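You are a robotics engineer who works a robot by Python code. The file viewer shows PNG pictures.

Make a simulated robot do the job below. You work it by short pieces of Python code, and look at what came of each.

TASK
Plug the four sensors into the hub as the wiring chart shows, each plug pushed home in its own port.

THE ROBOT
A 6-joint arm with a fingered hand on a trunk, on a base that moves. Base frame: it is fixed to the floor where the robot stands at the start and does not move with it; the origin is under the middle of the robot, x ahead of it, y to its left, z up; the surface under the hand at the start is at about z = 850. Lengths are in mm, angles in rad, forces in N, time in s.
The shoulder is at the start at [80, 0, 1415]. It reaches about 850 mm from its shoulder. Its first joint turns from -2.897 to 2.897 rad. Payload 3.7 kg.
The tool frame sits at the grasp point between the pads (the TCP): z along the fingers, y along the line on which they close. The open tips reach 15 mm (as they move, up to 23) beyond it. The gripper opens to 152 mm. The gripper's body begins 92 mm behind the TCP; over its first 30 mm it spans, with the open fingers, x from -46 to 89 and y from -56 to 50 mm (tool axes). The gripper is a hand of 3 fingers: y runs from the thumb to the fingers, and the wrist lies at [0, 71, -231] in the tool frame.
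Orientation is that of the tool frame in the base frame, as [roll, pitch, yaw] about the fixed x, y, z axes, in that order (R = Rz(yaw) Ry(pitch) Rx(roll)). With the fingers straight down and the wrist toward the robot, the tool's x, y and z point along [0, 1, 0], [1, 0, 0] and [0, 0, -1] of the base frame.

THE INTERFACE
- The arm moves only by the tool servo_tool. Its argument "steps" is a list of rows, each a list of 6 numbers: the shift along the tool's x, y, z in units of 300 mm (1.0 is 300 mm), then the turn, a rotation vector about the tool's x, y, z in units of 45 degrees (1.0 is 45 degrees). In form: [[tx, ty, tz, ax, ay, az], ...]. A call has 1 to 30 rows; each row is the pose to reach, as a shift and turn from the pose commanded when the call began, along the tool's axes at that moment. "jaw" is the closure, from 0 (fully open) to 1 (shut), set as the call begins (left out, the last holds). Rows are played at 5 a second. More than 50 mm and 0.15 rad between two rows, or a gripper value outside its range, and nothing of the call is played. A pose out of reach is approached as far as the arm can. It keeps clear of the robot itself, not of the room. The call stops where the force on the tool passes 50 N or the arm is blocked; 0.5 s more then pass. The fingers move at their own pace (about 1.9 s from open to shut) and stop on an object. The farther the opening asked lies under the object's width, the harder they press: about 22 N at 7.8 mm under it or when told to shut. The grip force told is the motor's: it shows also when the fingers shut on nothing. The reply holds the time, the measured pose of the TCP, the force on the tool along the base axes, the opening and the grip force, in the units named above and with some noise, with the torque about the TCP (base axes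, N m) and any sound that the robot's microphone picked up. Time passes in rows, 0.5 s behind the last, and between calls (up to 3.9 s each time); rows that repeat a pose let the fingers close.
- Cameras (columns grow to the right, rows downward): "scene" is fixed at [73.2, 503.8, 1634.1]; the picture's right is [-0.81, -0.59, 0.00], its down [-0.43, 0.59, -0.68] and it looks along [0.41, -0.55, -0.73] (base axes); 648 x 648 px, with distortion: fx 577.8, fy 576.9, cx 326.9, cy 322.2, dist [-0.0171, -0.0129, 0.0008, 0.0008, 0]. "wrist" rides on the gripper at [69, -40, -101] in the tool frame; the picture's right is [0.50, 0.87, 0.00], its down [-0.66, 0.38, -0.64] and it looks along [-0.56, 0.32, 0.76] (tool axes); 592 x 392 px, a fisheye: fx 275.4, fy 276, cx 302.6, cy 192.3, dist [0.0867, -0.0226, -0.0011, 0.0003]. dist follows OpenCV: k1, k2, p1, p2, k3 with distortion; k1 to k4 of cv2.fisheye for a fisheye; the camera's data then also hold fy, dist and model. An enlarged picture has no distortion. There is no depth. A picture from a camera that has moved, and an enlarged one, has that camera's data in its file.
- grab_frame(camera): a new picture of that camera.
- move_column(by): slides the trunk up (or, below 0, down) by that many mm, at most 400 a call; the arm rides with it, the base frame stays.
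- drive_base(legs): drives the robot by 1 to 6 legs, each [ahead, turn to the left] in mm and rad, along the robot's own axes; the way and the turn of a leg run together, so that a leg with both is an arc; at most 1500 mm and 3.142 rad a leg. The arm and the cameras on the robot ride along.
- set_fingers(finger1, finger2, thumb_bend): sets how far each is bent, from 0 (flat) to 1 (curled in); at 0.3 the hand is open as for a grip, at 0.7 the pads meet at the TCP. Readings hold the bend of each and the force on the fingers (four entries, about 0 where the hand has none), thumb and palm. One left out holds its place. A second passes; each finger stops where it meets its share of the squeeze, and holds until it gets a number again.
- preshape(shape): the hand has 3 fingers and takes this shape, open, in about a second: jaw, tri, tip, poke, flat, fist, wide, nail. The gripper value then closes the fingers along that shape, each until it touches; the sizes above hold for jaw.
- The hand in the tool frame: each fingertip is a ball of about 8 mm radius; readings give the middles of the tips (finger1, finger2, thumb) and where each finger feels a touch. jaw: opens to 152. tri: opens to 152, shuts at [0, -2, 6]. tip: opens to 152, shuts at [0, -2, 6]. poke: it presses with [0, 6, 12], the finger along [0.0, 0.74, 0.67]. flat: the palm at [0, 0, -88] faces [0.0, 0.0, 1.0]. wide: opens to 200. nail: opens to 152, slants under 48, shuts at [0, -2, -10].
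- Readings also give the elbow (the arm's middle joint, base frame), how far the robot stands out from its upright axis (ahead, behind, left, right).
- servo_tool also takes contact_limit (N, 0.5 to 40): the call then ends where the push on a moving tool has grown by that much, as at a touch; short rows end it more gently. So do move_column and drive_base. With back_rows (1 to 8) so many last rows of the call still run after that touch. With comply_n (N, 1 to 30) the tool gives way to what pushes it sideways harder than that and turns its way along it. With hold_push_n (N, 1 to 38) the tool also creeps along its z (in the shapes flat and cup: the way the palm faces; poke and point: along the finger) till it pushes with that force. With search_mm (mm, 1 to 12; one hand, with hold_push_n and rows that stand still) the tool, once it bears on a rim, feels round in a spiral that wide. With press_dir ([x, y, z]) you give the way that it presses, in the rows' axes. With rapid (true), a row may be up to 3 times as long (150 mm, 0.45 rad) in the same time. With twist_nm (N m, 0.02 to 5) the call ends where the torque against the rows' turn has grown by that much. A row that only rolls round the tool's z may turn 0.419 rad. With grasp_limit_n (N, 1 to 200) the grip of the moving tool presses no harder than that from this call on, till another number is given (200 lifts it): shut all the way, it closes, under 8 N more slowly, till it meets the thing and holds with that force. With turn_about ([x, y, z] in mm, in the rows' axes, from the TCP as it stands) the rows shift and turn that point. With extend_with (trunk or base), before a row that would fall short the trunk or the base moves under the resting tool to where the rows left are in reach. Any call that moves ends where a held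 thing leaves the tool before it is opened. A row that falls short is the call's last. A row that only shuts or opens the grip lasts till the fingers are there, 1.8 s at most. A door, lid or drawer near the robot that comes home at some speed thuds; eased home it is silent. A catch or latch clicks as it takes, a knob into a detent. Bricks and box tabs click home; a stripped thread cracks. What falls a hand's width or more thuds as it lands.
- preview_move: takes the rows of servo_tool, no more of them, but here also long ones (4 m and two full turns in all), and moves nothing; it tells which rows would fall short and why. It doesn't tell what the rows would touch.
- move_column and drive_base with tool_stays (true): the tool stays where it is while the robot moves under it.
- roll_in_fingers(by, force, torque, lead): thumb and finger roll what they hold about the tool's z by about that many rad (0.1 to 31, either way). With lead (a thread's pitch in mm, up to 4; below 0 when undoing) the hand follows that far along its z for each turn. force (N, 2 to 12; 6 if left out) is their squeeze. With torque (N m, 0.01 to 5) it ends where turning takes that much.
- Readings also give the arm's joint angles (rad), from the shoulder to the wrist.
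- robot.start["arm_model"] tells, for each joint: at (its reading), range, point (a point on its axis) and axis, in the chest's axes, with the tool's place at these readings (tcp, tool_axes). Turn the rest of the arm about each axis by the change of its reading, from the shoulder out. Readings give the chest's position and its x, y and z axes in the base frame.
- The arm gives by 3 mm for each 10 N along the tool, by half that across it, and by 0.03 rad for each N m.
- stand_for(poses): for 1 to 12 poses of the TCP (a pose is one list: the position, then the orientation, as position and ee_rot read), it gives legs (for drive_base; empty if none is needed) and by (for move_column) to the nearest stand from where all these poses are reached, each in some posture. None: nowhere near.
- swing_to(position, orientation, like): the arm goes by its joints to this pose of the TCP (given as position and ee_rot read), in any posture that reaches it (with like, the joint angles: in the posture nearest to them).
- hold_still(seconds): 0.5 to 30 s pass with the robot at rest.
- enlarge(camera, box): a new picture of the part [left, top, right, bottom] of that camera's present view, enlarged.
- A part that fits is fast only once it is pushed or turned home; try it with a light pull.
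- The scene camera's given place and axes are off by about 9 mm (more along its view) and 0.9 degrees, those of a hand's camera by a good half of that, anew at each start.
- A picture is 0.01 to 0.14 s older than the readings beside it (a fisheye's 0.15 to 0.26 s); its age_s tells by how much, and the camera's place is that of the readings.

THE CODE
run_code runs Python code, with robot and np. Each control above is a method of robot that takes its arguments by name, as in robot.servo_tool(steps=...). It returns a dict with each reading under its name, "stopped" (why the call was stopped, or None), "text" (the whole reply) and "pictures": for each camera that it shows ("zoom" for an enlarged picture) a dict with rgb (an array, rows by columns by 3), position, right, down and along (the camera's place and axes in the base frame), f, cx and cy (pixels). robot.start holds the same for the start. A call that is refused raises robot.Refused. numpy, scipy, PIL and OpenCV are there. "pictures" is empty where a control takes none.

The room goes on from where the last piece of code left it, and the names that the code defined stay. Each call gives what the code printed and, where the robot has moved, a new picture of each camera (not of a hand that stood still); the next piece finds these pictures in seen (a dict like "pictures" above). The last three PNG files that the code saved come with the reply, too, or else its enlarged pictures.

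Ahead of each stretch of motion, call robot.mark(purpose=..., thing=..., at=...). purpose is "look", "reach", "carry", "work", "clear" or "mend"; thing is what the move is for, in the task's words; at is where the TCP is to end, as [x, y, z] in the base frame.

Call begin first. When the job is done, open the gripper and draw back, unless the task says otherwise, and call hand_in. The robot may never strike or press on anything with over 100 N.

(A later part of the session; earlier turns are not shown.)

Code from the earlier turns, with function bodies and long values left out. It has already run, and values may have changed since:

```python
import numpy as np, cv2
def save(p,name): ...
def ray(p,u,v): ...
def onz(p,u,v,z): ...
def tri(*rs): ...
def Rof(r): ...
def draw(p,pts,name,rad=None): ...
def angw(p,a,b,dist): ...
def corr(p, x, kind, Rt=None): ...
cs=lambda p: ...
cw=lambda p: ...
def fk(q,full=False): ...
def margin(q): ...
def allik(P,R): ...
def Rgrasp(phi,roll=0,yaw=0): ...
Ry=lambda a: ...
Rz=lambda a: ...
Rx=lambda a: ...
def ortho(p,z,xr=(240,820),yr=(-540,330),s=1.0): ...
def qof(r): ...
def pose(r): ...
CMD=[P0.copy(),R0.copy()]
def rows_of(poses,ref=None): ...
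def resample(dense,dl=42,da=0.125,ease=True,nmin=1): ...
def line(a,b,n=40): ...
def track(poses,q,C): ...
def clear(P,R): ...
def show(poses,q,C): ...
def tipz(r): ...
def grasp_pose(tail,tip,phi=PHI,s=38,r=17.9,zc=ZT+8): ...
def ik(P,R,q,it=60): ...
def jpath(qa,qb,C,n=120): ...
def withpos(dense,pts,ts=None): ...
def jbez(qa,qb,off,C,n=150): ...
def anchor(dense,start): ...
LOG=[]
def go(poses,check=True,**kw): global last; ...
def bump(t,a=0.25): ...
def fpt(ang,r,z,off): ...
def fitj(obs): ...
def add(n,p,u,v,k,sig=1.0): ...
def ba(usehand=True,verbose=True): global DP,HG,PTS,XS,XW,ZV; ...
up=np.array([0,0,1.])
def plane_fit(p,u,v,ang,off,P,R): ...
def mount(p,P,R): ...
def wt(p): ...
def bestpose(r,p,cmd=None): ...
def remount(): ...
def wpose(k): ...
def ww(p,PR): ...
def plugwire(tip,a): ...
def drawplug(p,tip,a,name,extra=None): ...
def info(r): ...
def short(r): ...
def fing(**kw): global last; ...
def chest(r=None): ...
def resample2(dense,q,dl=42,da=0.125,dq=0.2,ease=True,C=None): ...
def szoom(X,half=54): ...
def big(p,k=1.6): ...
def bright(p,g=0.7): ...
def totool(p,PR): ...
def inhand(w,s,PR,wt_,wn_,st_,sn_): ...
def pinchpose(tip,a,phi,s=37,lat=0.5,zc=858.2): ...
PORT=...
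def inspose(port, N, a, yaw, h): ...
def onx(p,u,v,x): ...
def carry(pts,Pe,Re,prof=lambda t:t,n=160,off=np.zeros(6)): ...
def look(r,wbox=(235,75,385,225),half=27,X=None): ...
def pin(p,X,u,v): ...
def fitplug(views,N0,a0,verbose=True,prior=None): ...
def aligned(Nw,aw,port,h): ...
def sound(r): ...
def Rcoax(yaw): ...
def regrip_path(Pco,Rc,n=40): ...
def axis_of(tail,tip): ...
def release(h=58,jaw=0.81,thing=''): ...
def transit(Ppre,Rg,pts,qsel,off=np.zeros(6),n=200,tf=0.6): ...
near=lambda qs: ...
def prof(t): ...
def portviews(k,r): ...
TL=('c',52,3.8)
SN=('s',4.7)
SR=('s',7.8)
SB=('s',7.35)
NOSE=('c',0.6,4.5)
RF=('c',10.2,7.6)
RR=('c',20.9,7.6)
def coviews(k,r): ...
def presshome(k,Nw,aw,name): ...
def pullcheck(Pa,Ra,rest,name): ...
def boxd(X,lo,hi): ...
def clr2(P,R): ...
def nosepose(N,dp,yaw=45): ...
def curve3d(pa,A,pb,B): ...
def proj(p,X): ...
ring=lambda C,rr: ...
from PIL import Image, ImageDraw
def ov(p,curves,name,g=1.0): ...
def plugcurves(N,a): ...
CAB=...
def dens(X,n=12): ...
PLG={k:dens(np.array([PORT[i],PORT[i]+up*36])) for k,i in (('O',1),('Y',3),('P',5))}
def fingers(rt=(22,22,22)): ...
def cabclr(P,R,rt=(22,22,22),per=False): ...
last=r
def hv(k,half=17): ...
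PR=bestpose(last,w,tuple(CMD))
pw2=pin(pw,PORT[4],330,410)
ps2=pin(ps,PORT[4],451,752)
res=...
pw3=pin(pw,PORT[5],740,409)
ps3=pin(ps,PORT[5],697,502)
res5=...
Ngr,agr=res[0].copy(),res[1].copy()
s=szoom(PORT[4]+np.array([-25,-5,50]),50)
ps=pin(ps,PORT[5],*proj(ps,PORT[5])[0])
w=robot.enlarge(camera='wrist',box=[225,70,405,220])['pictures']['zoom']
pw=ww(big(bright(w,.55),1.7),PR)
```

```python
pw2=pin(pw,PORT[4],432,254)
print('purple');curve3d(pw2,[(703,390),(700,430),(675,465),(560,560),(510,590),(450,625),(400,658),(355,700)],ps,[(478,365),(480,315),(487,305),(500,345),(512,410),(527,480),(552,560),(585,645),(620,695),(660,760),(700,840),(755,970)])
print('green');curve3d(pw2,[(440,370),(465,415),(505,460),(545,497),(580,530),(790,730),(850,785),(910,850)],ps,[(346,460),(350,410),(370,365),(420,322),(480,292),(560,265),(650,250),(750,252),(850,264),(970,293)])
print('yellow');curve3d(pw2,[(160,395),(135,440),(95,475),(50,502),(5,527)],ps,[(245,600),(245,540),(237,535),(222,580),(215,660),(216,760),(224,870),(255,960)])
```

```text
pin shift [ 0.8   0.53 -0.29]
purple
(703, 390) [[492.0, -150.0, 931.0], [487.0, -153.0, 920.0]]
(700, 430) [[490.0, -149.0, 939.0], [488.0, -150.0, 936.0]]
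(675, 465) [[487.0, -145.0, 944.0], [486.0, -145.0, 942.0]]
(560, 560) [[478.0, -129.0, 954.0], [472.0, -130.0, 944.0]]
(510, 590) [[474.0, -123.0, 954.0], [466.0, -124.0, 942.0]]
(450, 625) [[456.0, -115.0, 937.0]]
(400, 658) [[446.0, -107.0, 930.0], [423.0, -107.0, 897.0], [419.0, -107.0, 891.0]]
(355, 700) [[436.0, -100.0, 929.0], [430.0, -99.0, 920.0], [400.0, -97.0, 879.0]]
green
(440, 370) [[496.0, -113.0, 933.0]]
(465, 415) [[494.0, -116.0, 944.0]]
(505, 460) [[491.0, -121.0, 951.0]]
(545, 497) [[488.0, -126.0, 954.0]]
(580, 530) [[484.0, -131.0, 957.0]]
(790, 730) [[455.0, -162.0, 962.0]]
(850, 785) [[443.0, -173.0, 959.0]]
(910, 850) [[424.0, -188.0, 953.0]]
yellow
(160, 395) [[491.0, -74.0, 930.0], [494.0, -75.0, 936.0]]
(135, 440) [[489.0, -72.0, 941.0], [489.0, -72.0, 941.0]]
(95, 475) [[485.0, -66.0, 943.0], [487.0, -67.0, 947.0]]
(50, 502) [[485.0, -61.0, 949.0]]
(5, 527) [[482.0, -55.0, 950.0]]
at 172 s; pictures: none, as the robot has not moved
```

```python
CAB['p']=np.array([[492.7,-150.9,921],[492,-150,931],[490,-149,939],[487,-145,944],[480,-137,947],[472,-130,944],[466,-124,942],[456,-115,937],[446,-107,930],[430,-99,920]],float)
CAB['g']=np.array([[495.5,-113,923],[496,-113,933],[494,-116,944],[491,-121,951],[488,-126,954],[484,-131,957],[455,-162,962],[424,-188,953]],float)
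CABd={k:dens(v) for k,v in CAB.items()}
PLG['G']=dens(np.array([Ngr-agr*10,Ngr-agr*45]))
R=CMD[1].copy()
for z in (985,975,965,955,945,935,925,918,915):
    c=cabclr(np.array([494.0,-113.5,z]),R,(22,22,22),True);print(z,{k:c[k] for k in 'ypgYPG'})
print(CMD[0])
```

```text
985 {'y': [61, 46, 34], 'p': [28, 26, 46], 'g': [18, 18, 28], 'Y': [71, 62, 53], 'P': [53, 61, 70], 'G': [52, 52, 51]}
975 {'y': [56, 40, 26], 'p': [20, 17, 41], 'g': [11, 11, 22], 'Y': [64, 54, 43], 'P': [43, 53, 63], 'G': [43, 43, 42]}
965 {'y': [52, 35, 20], 'p': [14, 8, 37], 'g': [6, 8, 15], 'Y': [57, 46, 34], 'P': [34, 45, 56], 'G': [34, 33, 33]}
955 {'y': [50, 33, 16], 'p': [10, 1, 36], 'g': [5, 7, 12], 'Y': [52, 39, 25], 'P': [25, 38, 51], 'G': [25, 25, 24]}
945 {'y': [48, 31, 13], 'p': [9, -3, 36], 'g': [7, 10, 8], 'Y': [47, 33, 17], 'P': [17, 32, 46], 'G': [17, 17, 16]}
935 {'y': [46, 31, 10], 'p': [8, -8, 37], 'g': [9, 11, 8], 'Y': [43, 29, 10], 'P': [10, 28, 42], 'G': [10, 10, 9]}
925 {'y': [46, 31, 8], 'p': [7, -10, 41], 'g': [9, 11, 8], 'Y': [41, 26, 6], 'P': [5, 25, 40], 'G': [5, 5, 4]}
918 {'y': [46, 31, 7], 'p': [7, -11, 44], 'g': [11, 13, 10], 'Y': [41, 26, 4], 'P': [3, 25, 40], 'G': [4, 5, 3]}
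915 {'y': [47, 32, 7], 'p': [7, -12, 46], 'g': [13, 14, 12], 'Y': [41, 26, 3], 'P': [3, 25, 40], 'G': [4, 4, 3]}
[ 493.46 -113.32 1015.06]
at 172 s; pictures: none, as the robot has not moved
```

```python
R=CMD[1].copy();Pq=np.array([492.5,-113.4,913.8])
robot.mark(purpose="mend",thing="green sensor's plug, not home in port 4: grip it again",at=[float(x) for x in Pq])
r=robot.move_column(by=-84);last=r;LOG.append(r);CMD[0]=CMD[0]-up*84
print([l for l in r['text'].split('\n') if l.startswith(('t:','heard','ft_force','finger forces','position','stopped'))])
P0=CMD[0].copy()
r=go([(P0+(Pq-P0)*f,R) for f in (0.4,0.75,1.0)])
pw,ps,PR=coviews(4,r)
```

```text
['t: 174.0', 'position: [494.9, -112.9, 934.0]', 'ft_force: [-0.9, 0.4, -0.7]', 'finger forces: [0.1, 0.0, 0.1, 0.0, 0.0, 0.0]']
t: 174.8
position: [493.8, -111.9, 916.1]
ee_rot: [3.139, -0.011, -0.52]
ft_force: [-0.9, -0.1, 0.2]
torque: [-0.01, -0.01, 0.0]
gripper_width: 27.4
finger_force: 0.0
bend: [0.63, 0.63, 0.63]
finger forces: [0.0, 0.0, 0.0, 0.1, 0.0, 0.0]
fingertips: [[18.6, 11.3, 5.8], [-18.4, 12.4, 5.7], [-0.6, -21.7, 6.0]]
joint angles: [0.429, 0.372, 0.0, 1.566, 0.71, -1.782, 1.871]
err [1.3 1.5 2.3] [ 0.24 -0.19  0.21]
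port px [[417.35 232.  ]] [[470.83 717.29]]
at 175 s; pictures: scene, wrist, a.png, b.png
```

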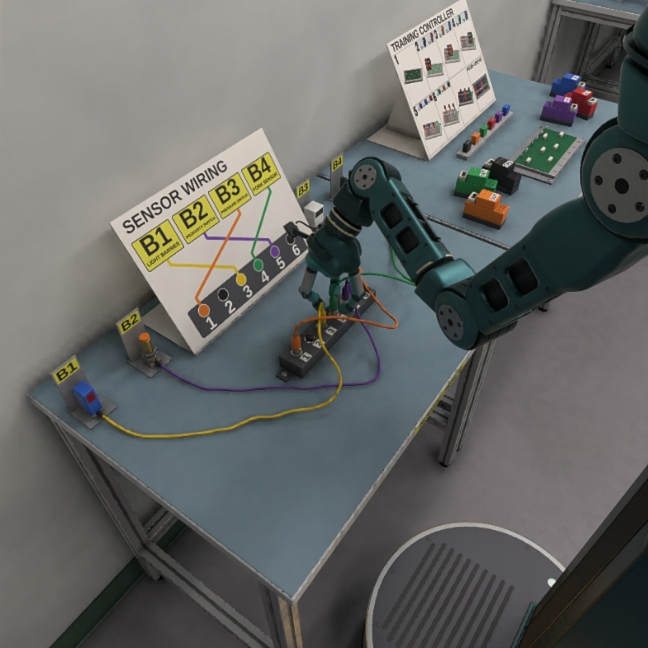

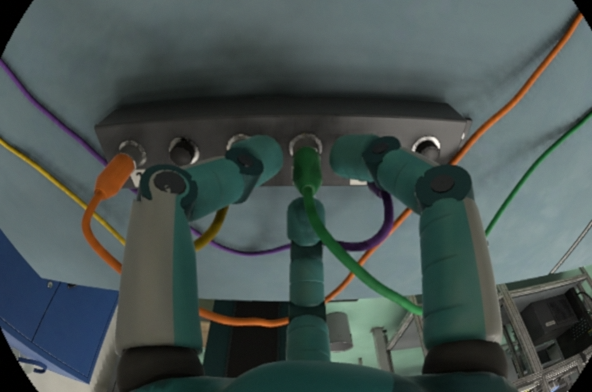

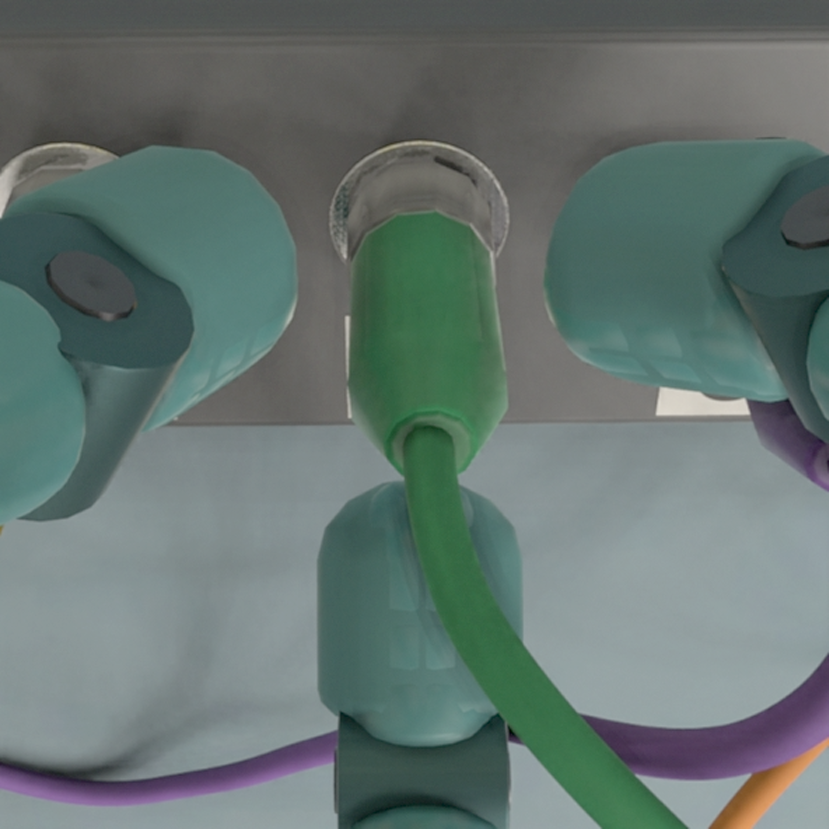

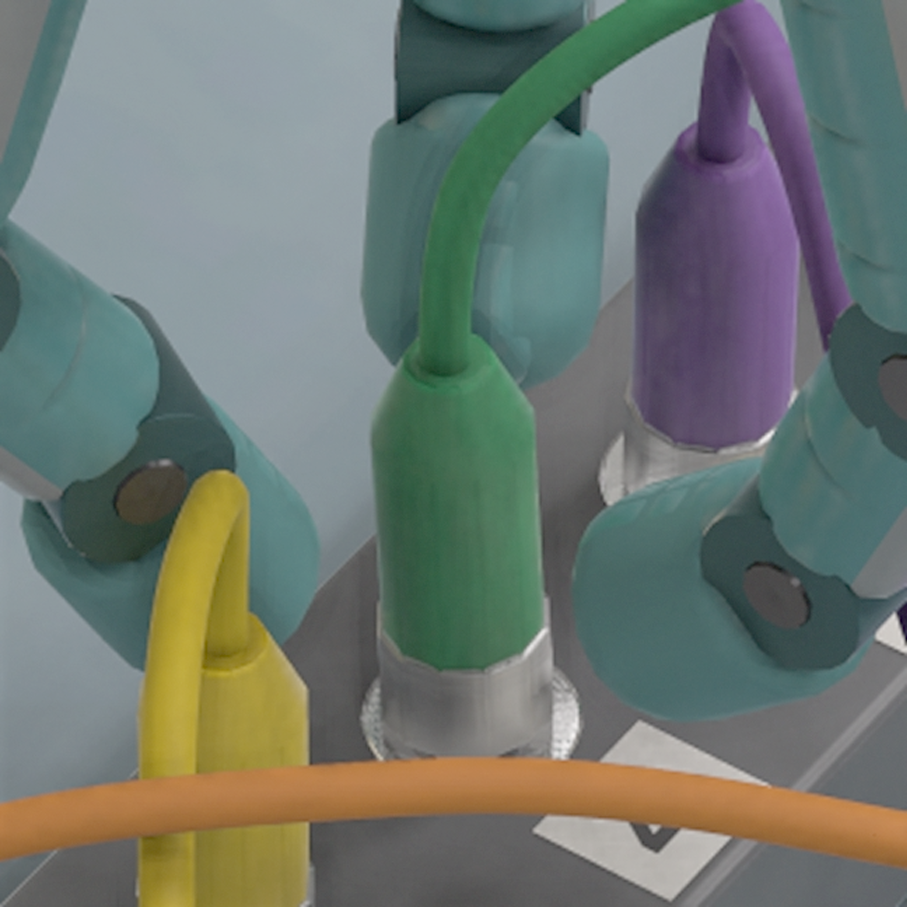

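```python
robot.mark(purpose="mend",thing="green sensor's plug: lift it clear of port 4",at=[float(x) for x in Pq+up*12])
r=go([tuple(CMD)],jaw=1.0)
assert min(r['finger forces'][i] for i in (0,1,4))>10
s=szoom(PORT[4]+[0,0,32],22);ps=cs(big(bright(s,.55),1.4));save(ps,'a.png')
w=robot.enlarge(camera='wrist',box=[235,110,375,260])['pictures']['zoom'];save(big(bright(w,.6),1.4),'b.png')
```

```text
t: 176.1
position: [493.5, -111.8, 915.9]
ee_rot: [3.139, -0.011, -0.52]
ft_force: [-1.0, 0.6, 1.2]
mean force: [-0.35, 0.26, 0.39]
torque: [-0.02, 0.05, 0.03]
gripper_width: 7.6
finger_force: 15.4
bend: [0.67, 0.68, 0.68]
finger forces: [14.7, 13.1, 0.0, 0.0, 14.6, 0.1]
fingertips: [[12.1, 6.8, 6.3], [-11.0, 6.2, 6.3], [0.0, -11.8, 6.0]]
touch: [[7.0, 4.4, 6.2], [-5.7, 2.4, 7.4], [0.7, -5.5, 6.1]]
joint angles: [0.429, 0.37, 0.0, 1.567, 0.71, -1.784, 1.871]
err [1.  1.6 2.1] [ 0.24 -0.19  0.21]
at 176 s; pictures: scene, wrist, a.png, b.png
```

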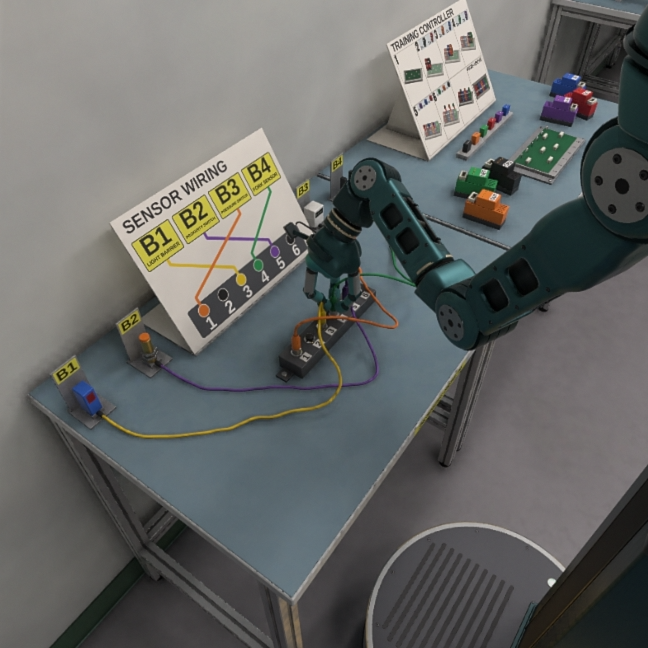

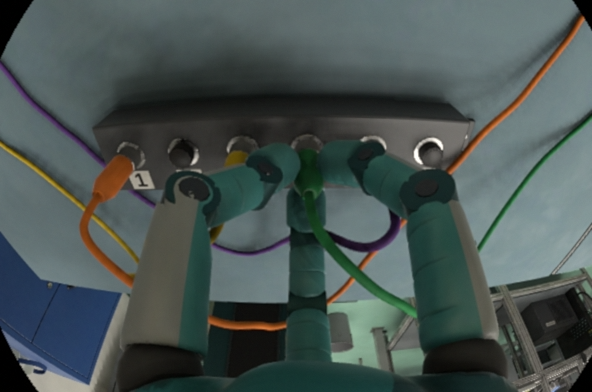

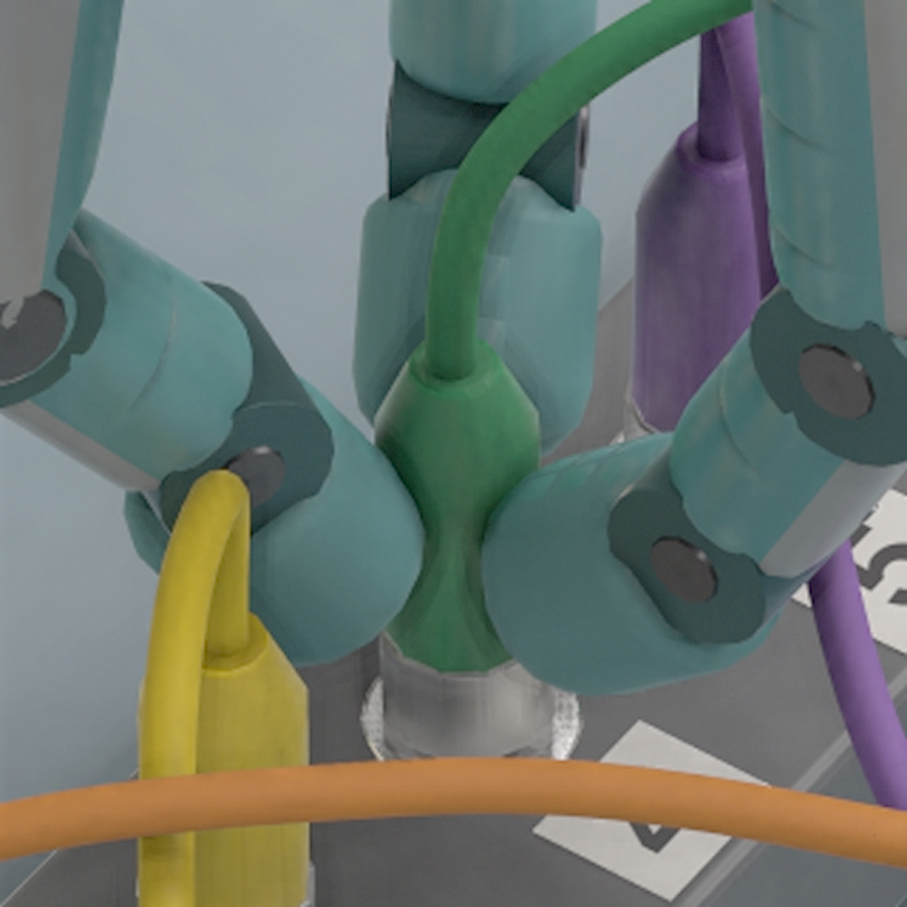

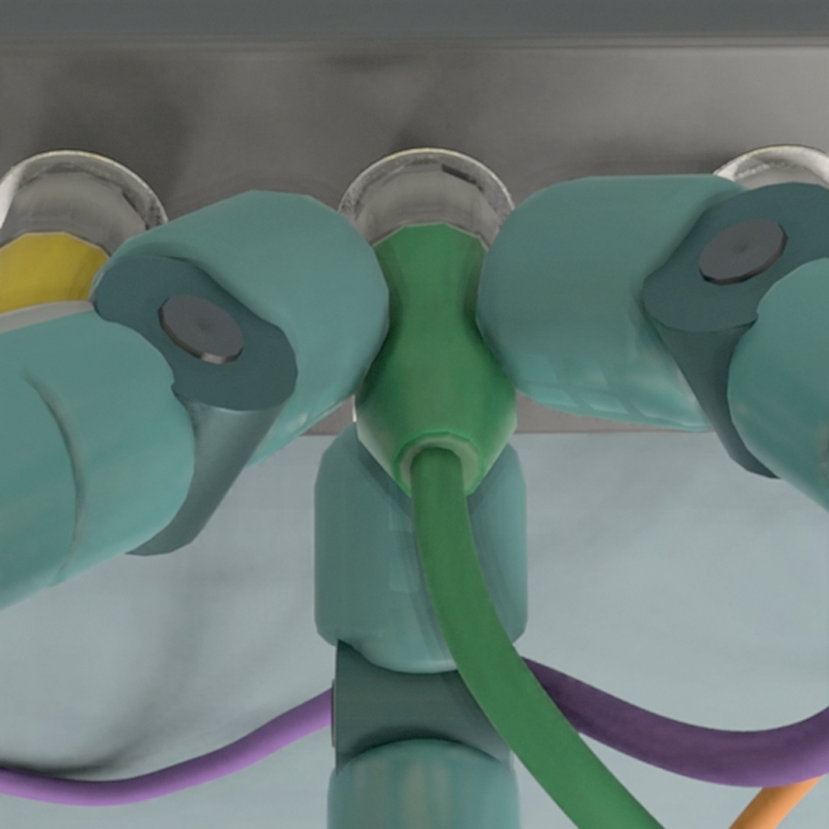

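```python
P0=CMD[0].copy()
r=go([(P0+up*z,R) for z in (1.5,3,4.5,6,7.5,9,11,13,14.5)],contact_limit=9)
pw,ps,PR=coviews(4,r)
```

```text
t: 177.5
position: [492.9, -110.7, 915.9]
ee_rot: [3.141, -0.014, -0.522]
ft_force: [-0.3, 0.3, -0.3]
torque: [0.0, 0.0, 0.02]
gripper_width: 6.8
finger_force: 21.5
bend: [0.67, 0.68, 0.68]
finger forces: [21.4, 19.6, 0.0, 0.1, 21.5, 0.0]
fingertips: [[11.6, 7.2, 6.1], [-11.0, 6.2, 6.3], [0.2, -11.3, 5.7]]
touch: [[6.8, 3.8, 6.5], [-5.8, 2.7, 5.7], [-0.2, -6.2, 6.0]]
joint angles: [0.429, 0.37, 0.0, 1.569, 0.712, -1.784, 1.871]
stopped in row 5: the force on the tool changed by as much as was asked; the commanded pose now lies on the row's line, as far along as the tool got
err [  0.4   2.7 -12.4] [ 0.25 -0.39  0.09]
port px [[425.44 228.24]] [[470.83 717.29]]
at 178 s; pictures: scene, wrist, a.png, b.png
```

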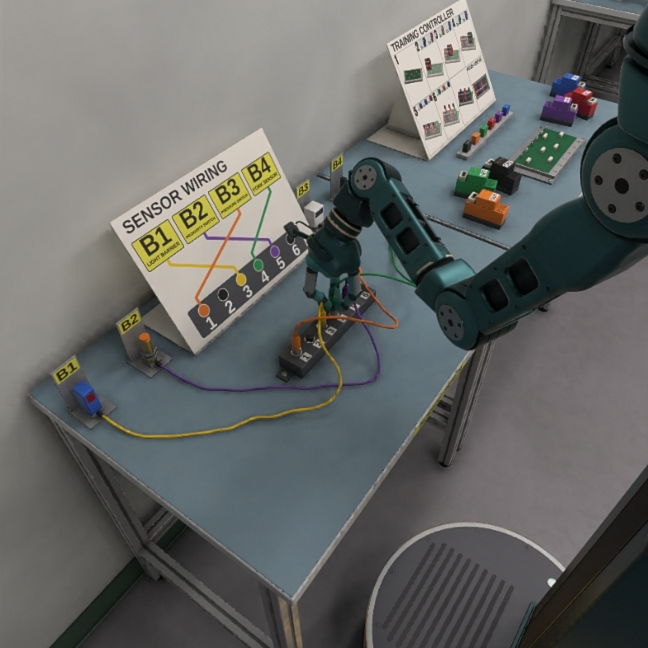

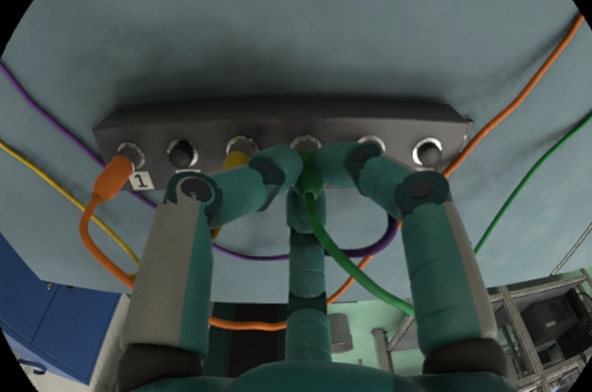

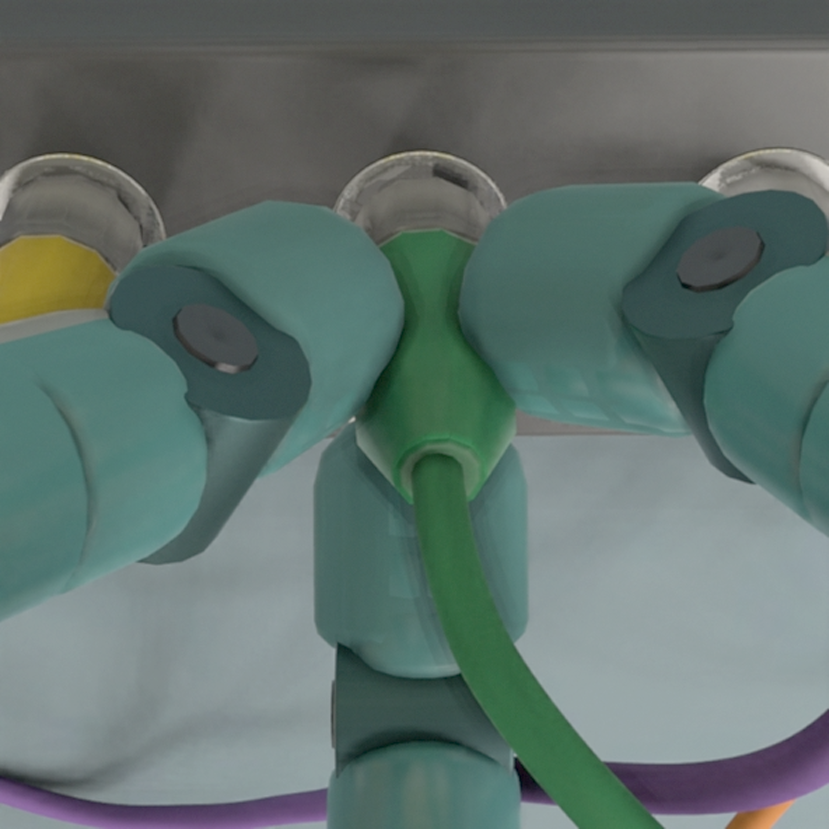

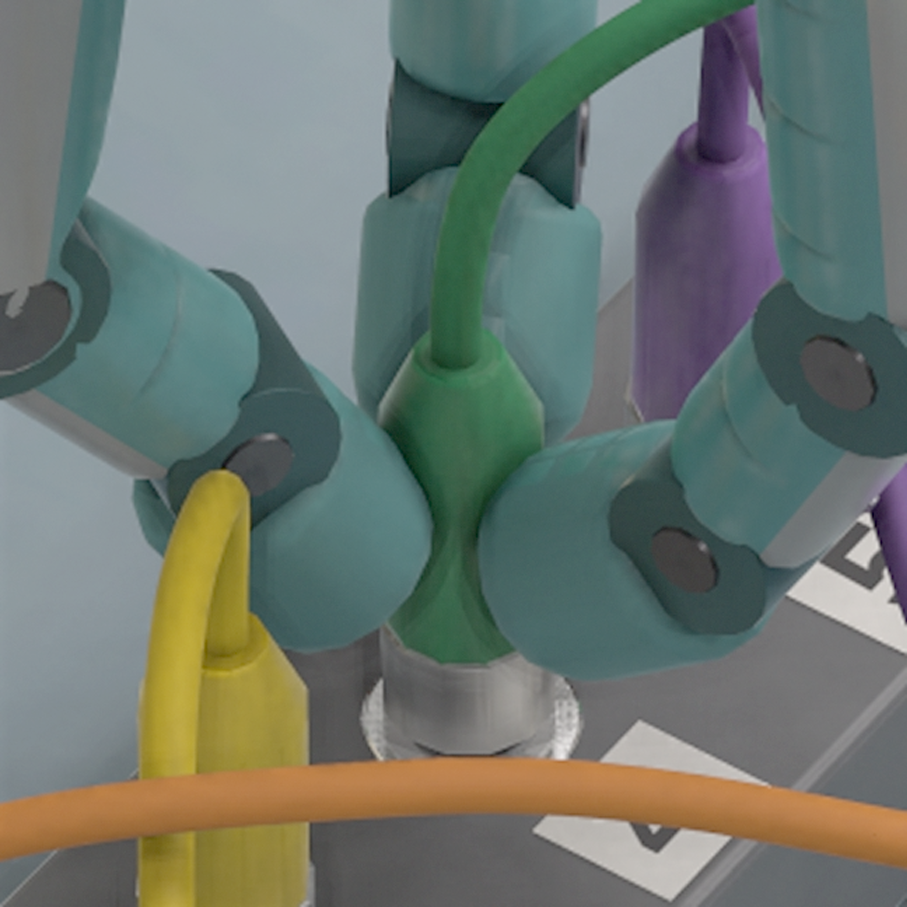

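```python
CMD[:]=[np.array([492.5,-113.4,915.0]),R.copy()]
P0=CMD[0].copy();sh=np.array([-1.8,0,0])
robot.mark(purpose="mend",thing="green sensor's plug: lift it clear of port 4",at=[float(x) for x in P0+sh+up*11.5])
r=go([(P0+sh*min(1,z/1.5)+up*z,R) for z in (1.5,3,4.5,6,7.5,9,10.5,11.5)],contact_limit=18)
pw,ps,PR=coviews(4,r)
```

```text
t: 179.7
position: [492.1, -111.7, 927.0]
ee_rot: [3.141, -0.012, -0.523]
ft_force: [0.2, -0.7, -1.0]
torque: [-0.02, 0.0, 0.0]
gripper_width: 7.5
finger_force: 15.2
bend: [0.67, 0.68, 0.68]
finger forces: [16.6, 14.8, 0.0, 0.0, 16.5, 0.0]
fingertips: [[12.0, 6.9, 5.9], [-11.0, 6.2, 6.3], [-0.3, -12.3, 5.7]]
touch: [[6.8, 3.2, 6.2], [-5.1, 3.9, 6.6], [0.5, -7.0, 6.1]]
joint angles: [0.429, 0.375, 0.0, 1.606, 0.717, -1.817, 1.901]
heard: pop
err [1.4 1.7 0.5] [ 0.31 -0.29  0.04]
port px [[415.22 162.1 ]] [[470.83 717.29]]
at 180 s; pictures: scene, wrist, a.png, b.png
```

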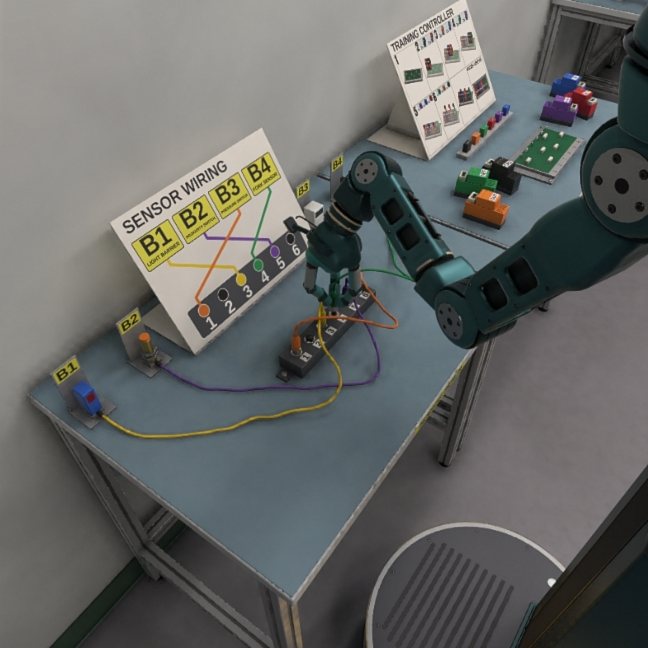

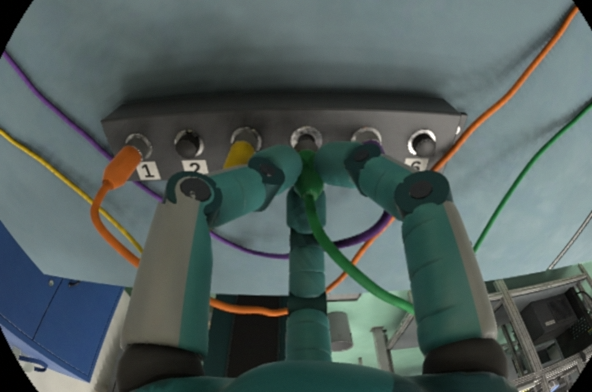

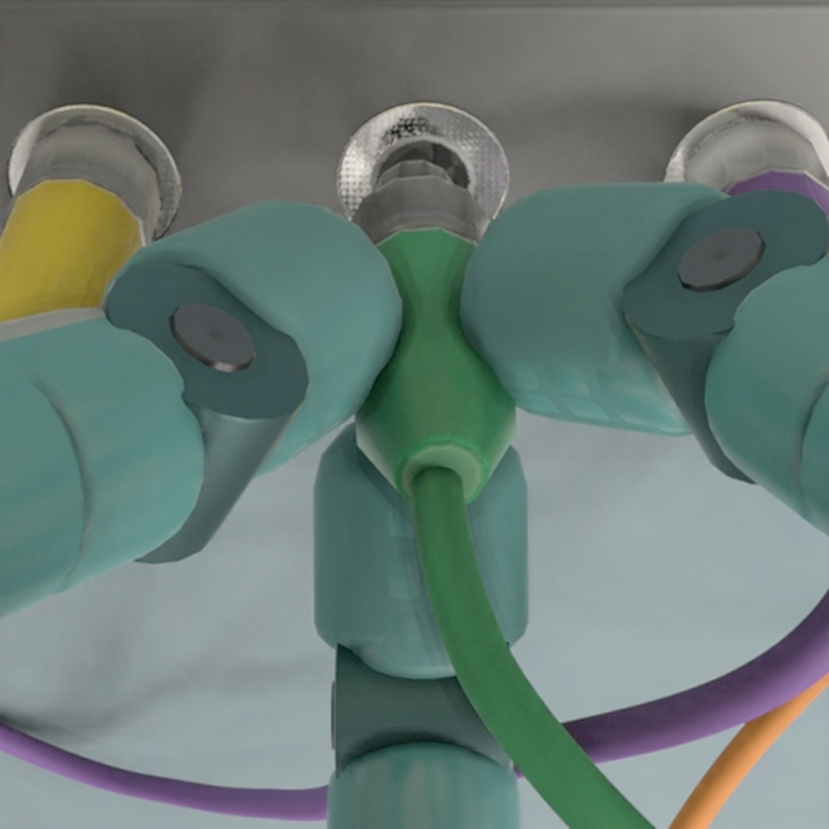

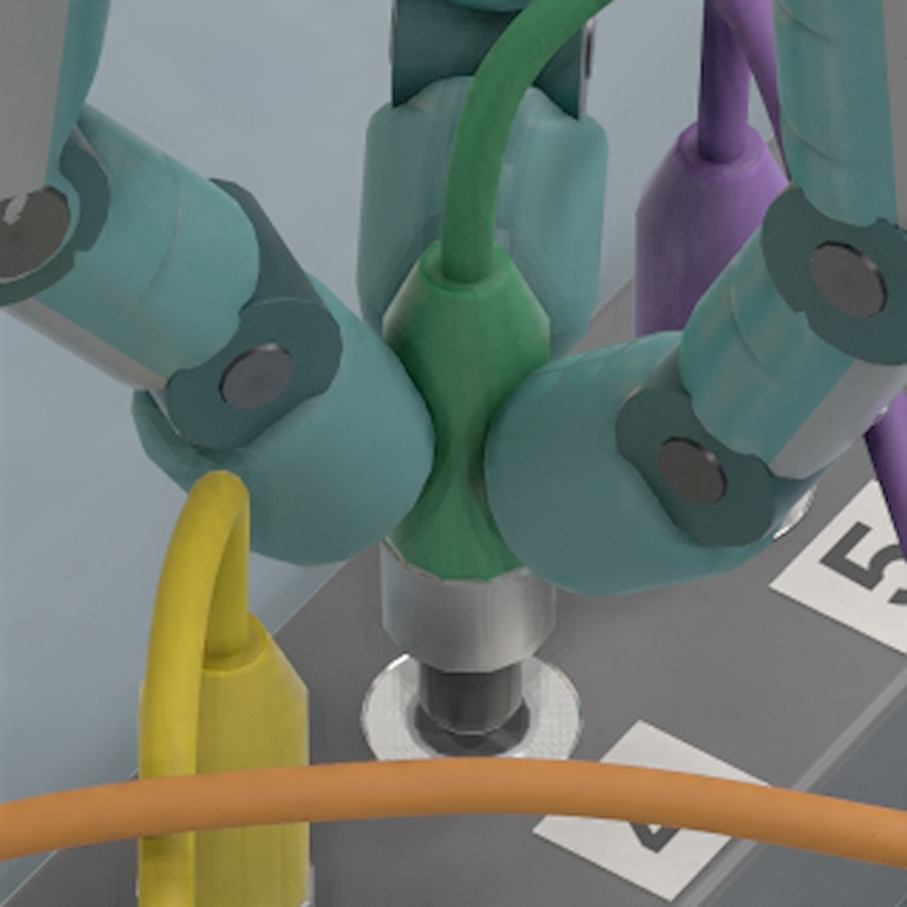

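```python
pw2=pin(pw,PORT[4],423,178); ps2=pin(ps,PORT[4],472,716)
W_=[(NOSE,[(385,172),(400,162),(425,160),(443,170)]),(RF,[(362,205),(380,185),(410,176),(445,180),(470,195)]),(RR,[(378,245),(400,230),(437,228),(470,240)]),(SB,[(355,425),(515,420)]),(TL,[(396,480),(408,450),(437,439),(468,448),(484,475)])]
S_=[(TL,[(420,264),(510,263),(465,293)]),(SB,[(383,335),(550,335)]),(RR,[(390,552),(410,570),(440,580),(490,580),(520,570)]),(SR,[(381,575),(382,620),(556,600)]),(RF,[(390,637),(420,662),(470,672),(520,663),(548,640)]),(SN,[(419,675),(419,700),(523,675),(523,700)]),(NOSE,[(428,718),(445,731),(472,736),(500,730),(517,715)])]
res=fitplug([(pw2,W_),(ps2,S_)],PORT[4]+up*2,np.array([0,0,-1.]))
Nw,aw=res[:2]
print(Nw-PORT[4],aw,np.degrees(np.arccos(-aw[2])))
drawplug(pw2,Nw,aw,'a.png');drawplug(ps2,Nw,aw,'b.png')
```

```text
pin shift [ 1.56  0.88 -0.88]
pin shift [ 0.04  0.13 -0.08]
rms 0.24 [-0.2 -0.3 -0.3 -0.2  0.2 -0.2 -0.   0.   0.1  0.5  0.1  0.3  0.2 -0.1 -0.4 -0.1 -0.4 -0.4 -0.1  0.2 -0.  -0.2 -0.  -0.2  0.1  0.1  0.2  0.4  0.4
  0.4  0.   0.  -0.1  0.1  0.3  0.3  0.1  0.  -0.1 -0.  -0.  -0.  -0.2 -0.4 -0.5 -0.5 -0.3]
[-0.6   1.05  3.11] [-0.04  0.02 -1.  ] 2.5169679685851785
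at 180 s; pictures: a.png, b.png
```

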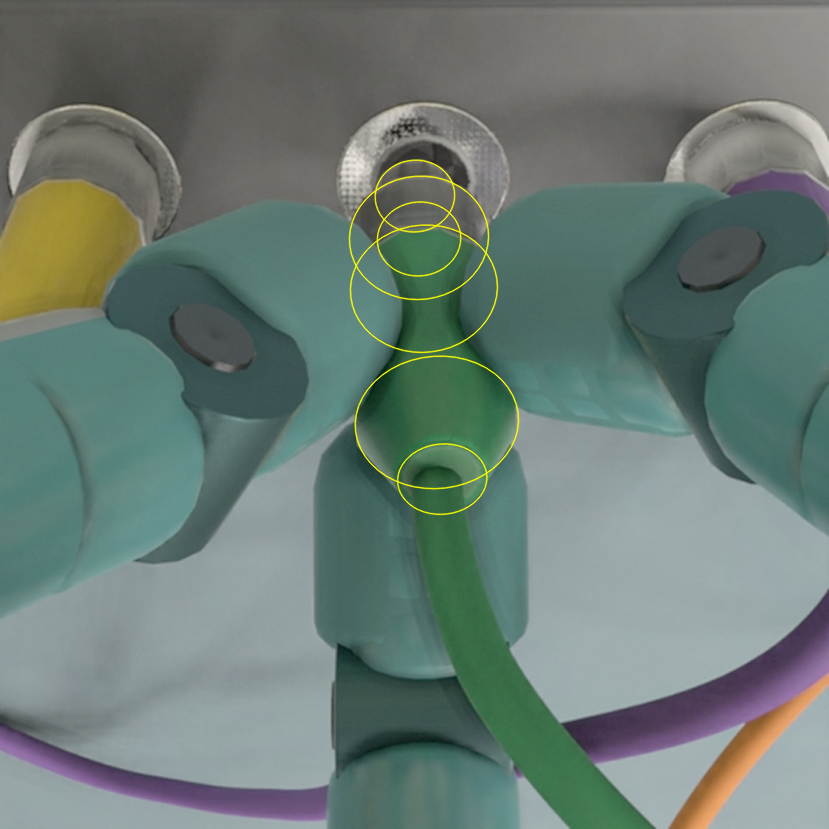

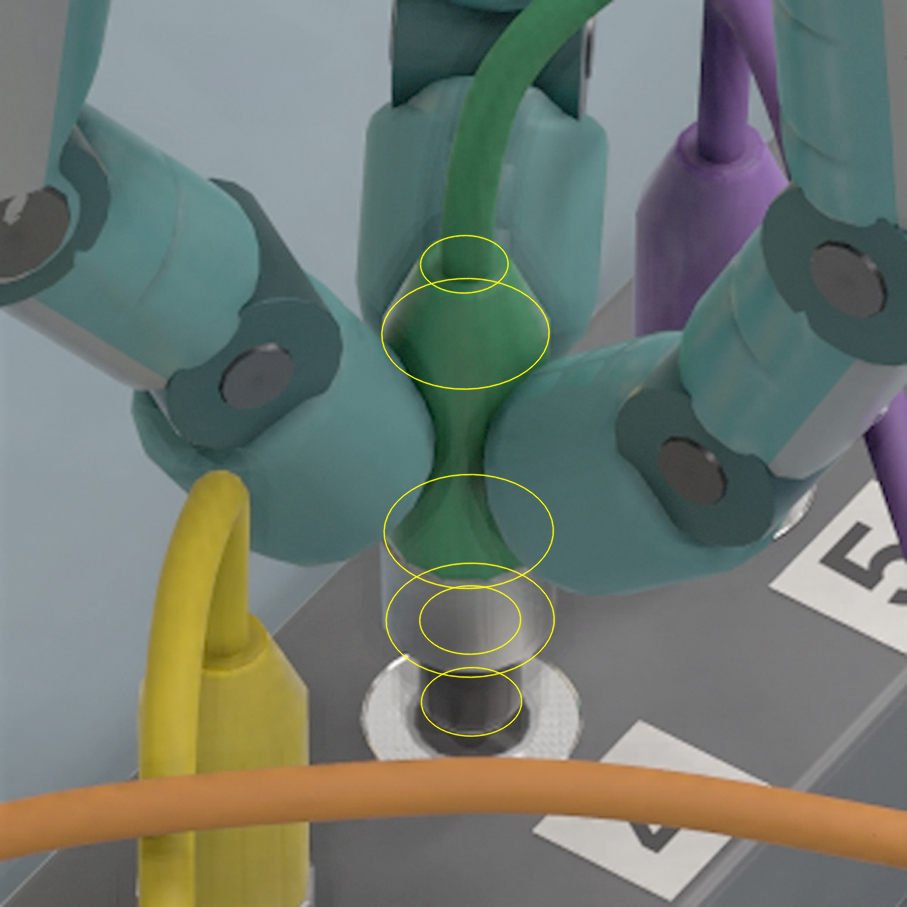

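```python
Pa,Ra=aligned(Nw,aw,PORT[4]+np.array([-0.4,0.3,0]),0)
print(Pa,CMD[0])
robot.mark(purpose="work",thing="green sensor's plug, press home in port 4",at=[float(x) for x in Pa-up*10])
zs=[2.2,0.5,-1.5,-3.5,-6,-8.5,-11,-13.5,-16,-18.5,-20.5,-22,-22]
path=[(Pa+up*z+np.array([-0.6,0,0])*np.clip((-z-6)/14,0,1),Ra) for z in zs]
r=go(path,contact_limit=27)
s=szoom(PORT[4]+[0,0,32],22);ps=cs(big(bright(s,.55),1.4));ps2=pin(ps,PORT[4],472,716);drawplug(ps2,PORT[4]-up*10,np.array([0,0,-1.]),'b.png')
```

```text
[ 489.2  -113.21  923.33] [ 490.7 -113.4  926.5]
t: 182.4
position: [491.2, -111.4, 913.3]
ee_rot: [3.141, -0.069, -0.522]
ft_force: [0.8, 1.0, 18.3]
torque: [0.0, -0.02, 0.01]
gripper_width: 7.8
finger_force: 21.9
bend: [0.68, 0.68, 0.68]
finger forces: [24.4, 23.6, 0.1, 0.0, 25.7, 0.0]
fingertips: [[11.7, 6.8, 6.5], [-10.2, 6.4, 5.6], [-0.5, -11.0, 5.6]]
touch: [[6.1, 4.0, 6.0], [-5.9, 3.1, 6.3], [0.1, -6.9, 6.1]]
joint angles: [0.428, 0.33, 0.0, 1.614, 0.698, -1.745, 1.838]
heard: snap
err [ 2.6   1.81 11.97] [-0.11 -0.92  0.11]
pin shift [ 0.04  0.13 -0.08]
at 182 s; pictures: scene, wrist, b.png
```

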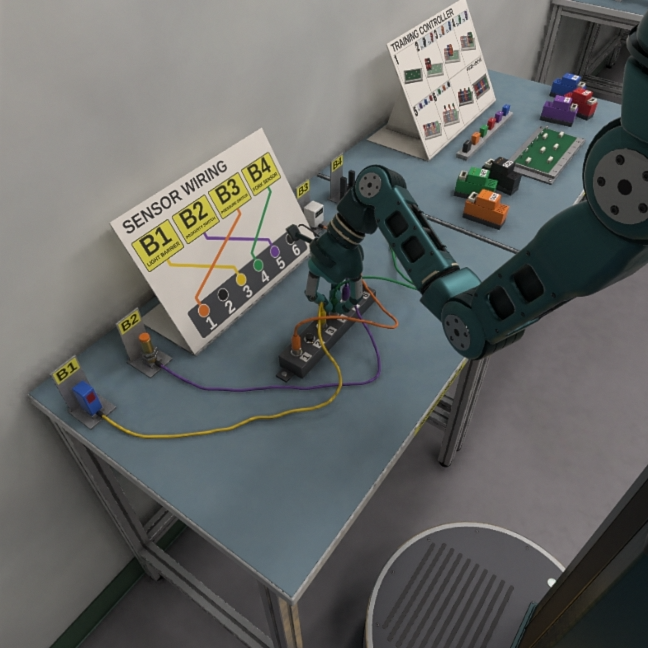

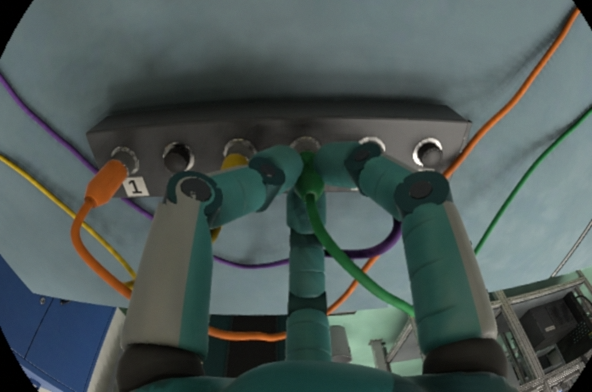

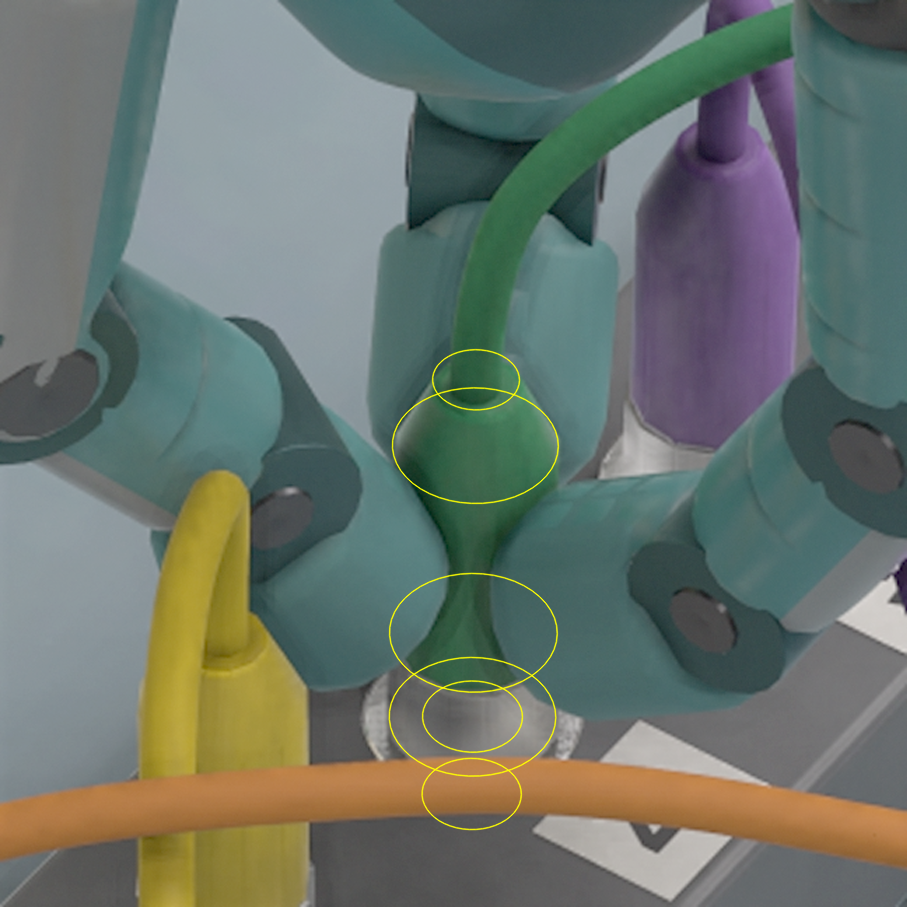

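```python
P0=CMD[0].copy();Pt=P0+np.array([1.2,0.1,13.9])
robot.mark(purpose="work",thing="light pull on green sensor's plug in port 4",at=[float(x) for x in Pt])
r=go([(P0+(Pt-P0)*f,Ra) for f in (0.3,0.6,0.8,0.92,1,1,1)])
s=szoom(PORT[4]+[0,0,32],22);ps=cs(big(bright(s,.55),1.4));ps2=pin(ps,PORT[4],472,716);drawplug(ps2,PORT[4]-up*10,np.array([0,0,-1.]),'b.png')
```

```text
t: 183.9
position: [490.1, -111.7, 914.3]
ee_rot: [3.135, -0.056, -0.521]
ft_force: [1.1, -0.4, -7.1]
mean force: [0.6, -1.13, -6.1]
torque: [0.02, 0.01, -0.04]
gripper_width: 6.8
finger_force: 21.6
bend: [0.67, 0.68, 0.68]
finger forces: [20.7, 18.6, 0.0, 0.1, 20.7, 0.0]
fingertips: [[11.9, 7.2, 6.6], [-11.4, 5.7, 5.7], [-0.5, -11.0, 5.6]]
touch: [[6.4, 3.4, 5.7], [-5.9, 2.7, 5.2], [0.0, -6.8, 6.3]]
joint angles: [0.424, 0.332, 0.0, 1.625, 0.696, -1.763, 1.854]
err [ 0.3   1.41 -0.93] [-0.03 -0.1   0.15]
pin shift [ 0.04  0.13 -0.08]
at 184 s; pictures: scene, wrist, b.png
```

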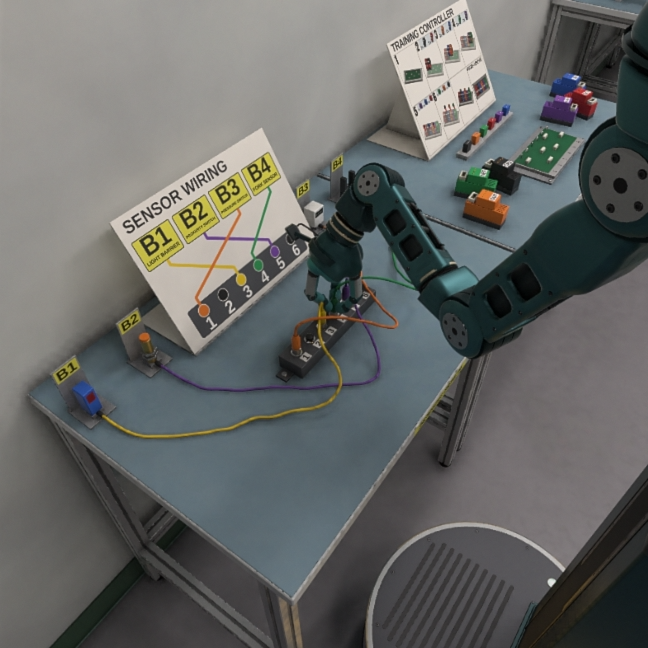

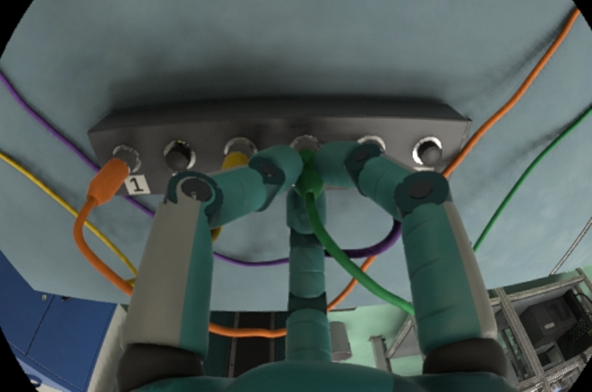

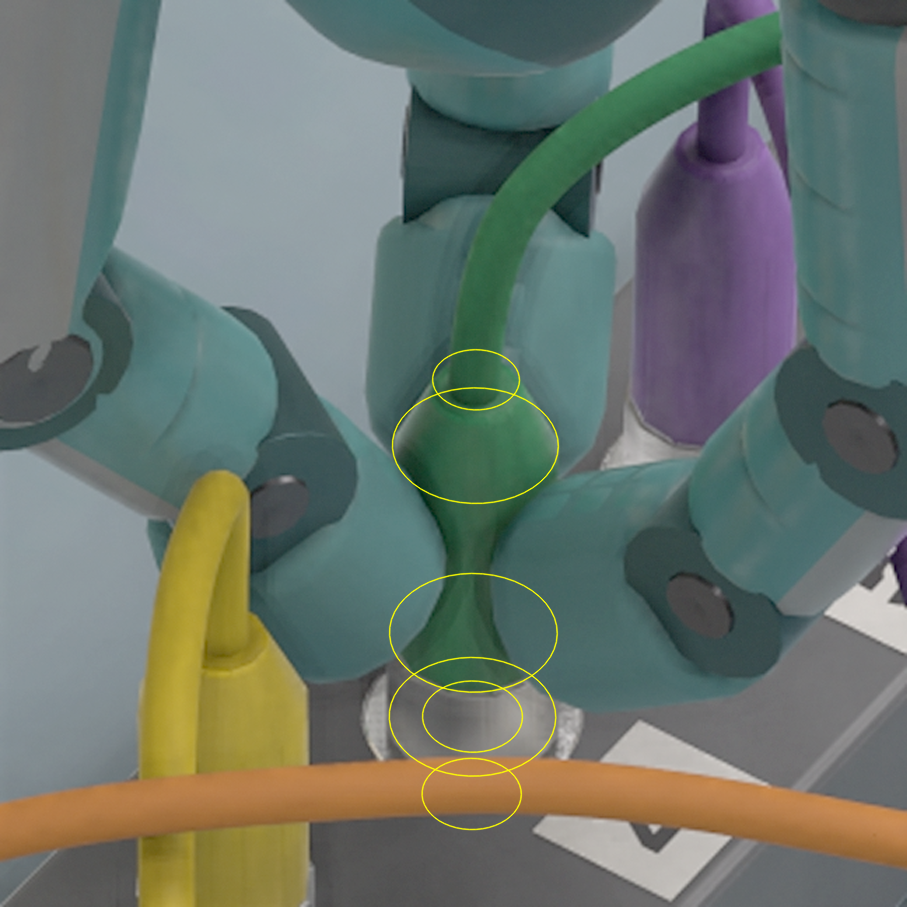

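```python
P,R=CMD[0].copy(),CMD[1].copy()
robot.mark(purpose="clear",thing="green sensor's plug in port 4",at=[float(x) for x in P+up*100])
r=go([(P,R),(P+np.array([0.8,-0.3,4]),R),(P+np.array([1.5,-0.5,16]),R)],jaw=0.82)
r=robot.move_column(by=84);last=r;LOG.append(r);CMD[0]=CMD[0]+up*84
print([l for l in r['text'].split('\n') if l.startswith(('t:','heard','ft_force','finger forces','position','stopped'))])
Image.fromarray(np.vstack([np.hstack([hv(1),hv(3)]),np.hstack([hv(4),hv(5)])])).save('a.png')
w=robot.enlarge(camera='wrist',box=[150,20,450,230])['pictures']['zoom'];save(big(bright(w,.6),1.6),'b.png')
```

```text
t: 186.4
position: [491.4, -111.6, 930.7]
ee_rot: [3.137, -0.059, -0.523]
ft_force: [-0.2, 0.6, -0.1]
torque: [-0.02, -0.04, 0.03]
gripper_width: 28.0
finger_force: 0.0
bend: [0.62, 0.63, 0.63]
finger forces: [0.1, 0.0, 0.0, 0.0, 0.0, 0.0]
fingertips: [[20.1, 10.9, 6.2], [-18.3, 11.2, 5.9], [0.0, -22.0, 6.2]]
joint angles: [0.424, 0.349, 0.0, 1.667, 0.707, -1.806, 1.894]
err [ 0.1   2.01 -0.53] [-0.02 -0.31  0.04]
['t: 188.0', 'position: [491.0, -111.0, 1015.1]', 'ft_force: [0.9, -0.5, -1.0]', 'finger forces: [0.0, 0.0, 0.0, 0.0, 0.0, 0.0]']
at 188 s; pictures: scene, wrist, a.png, b.png
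```

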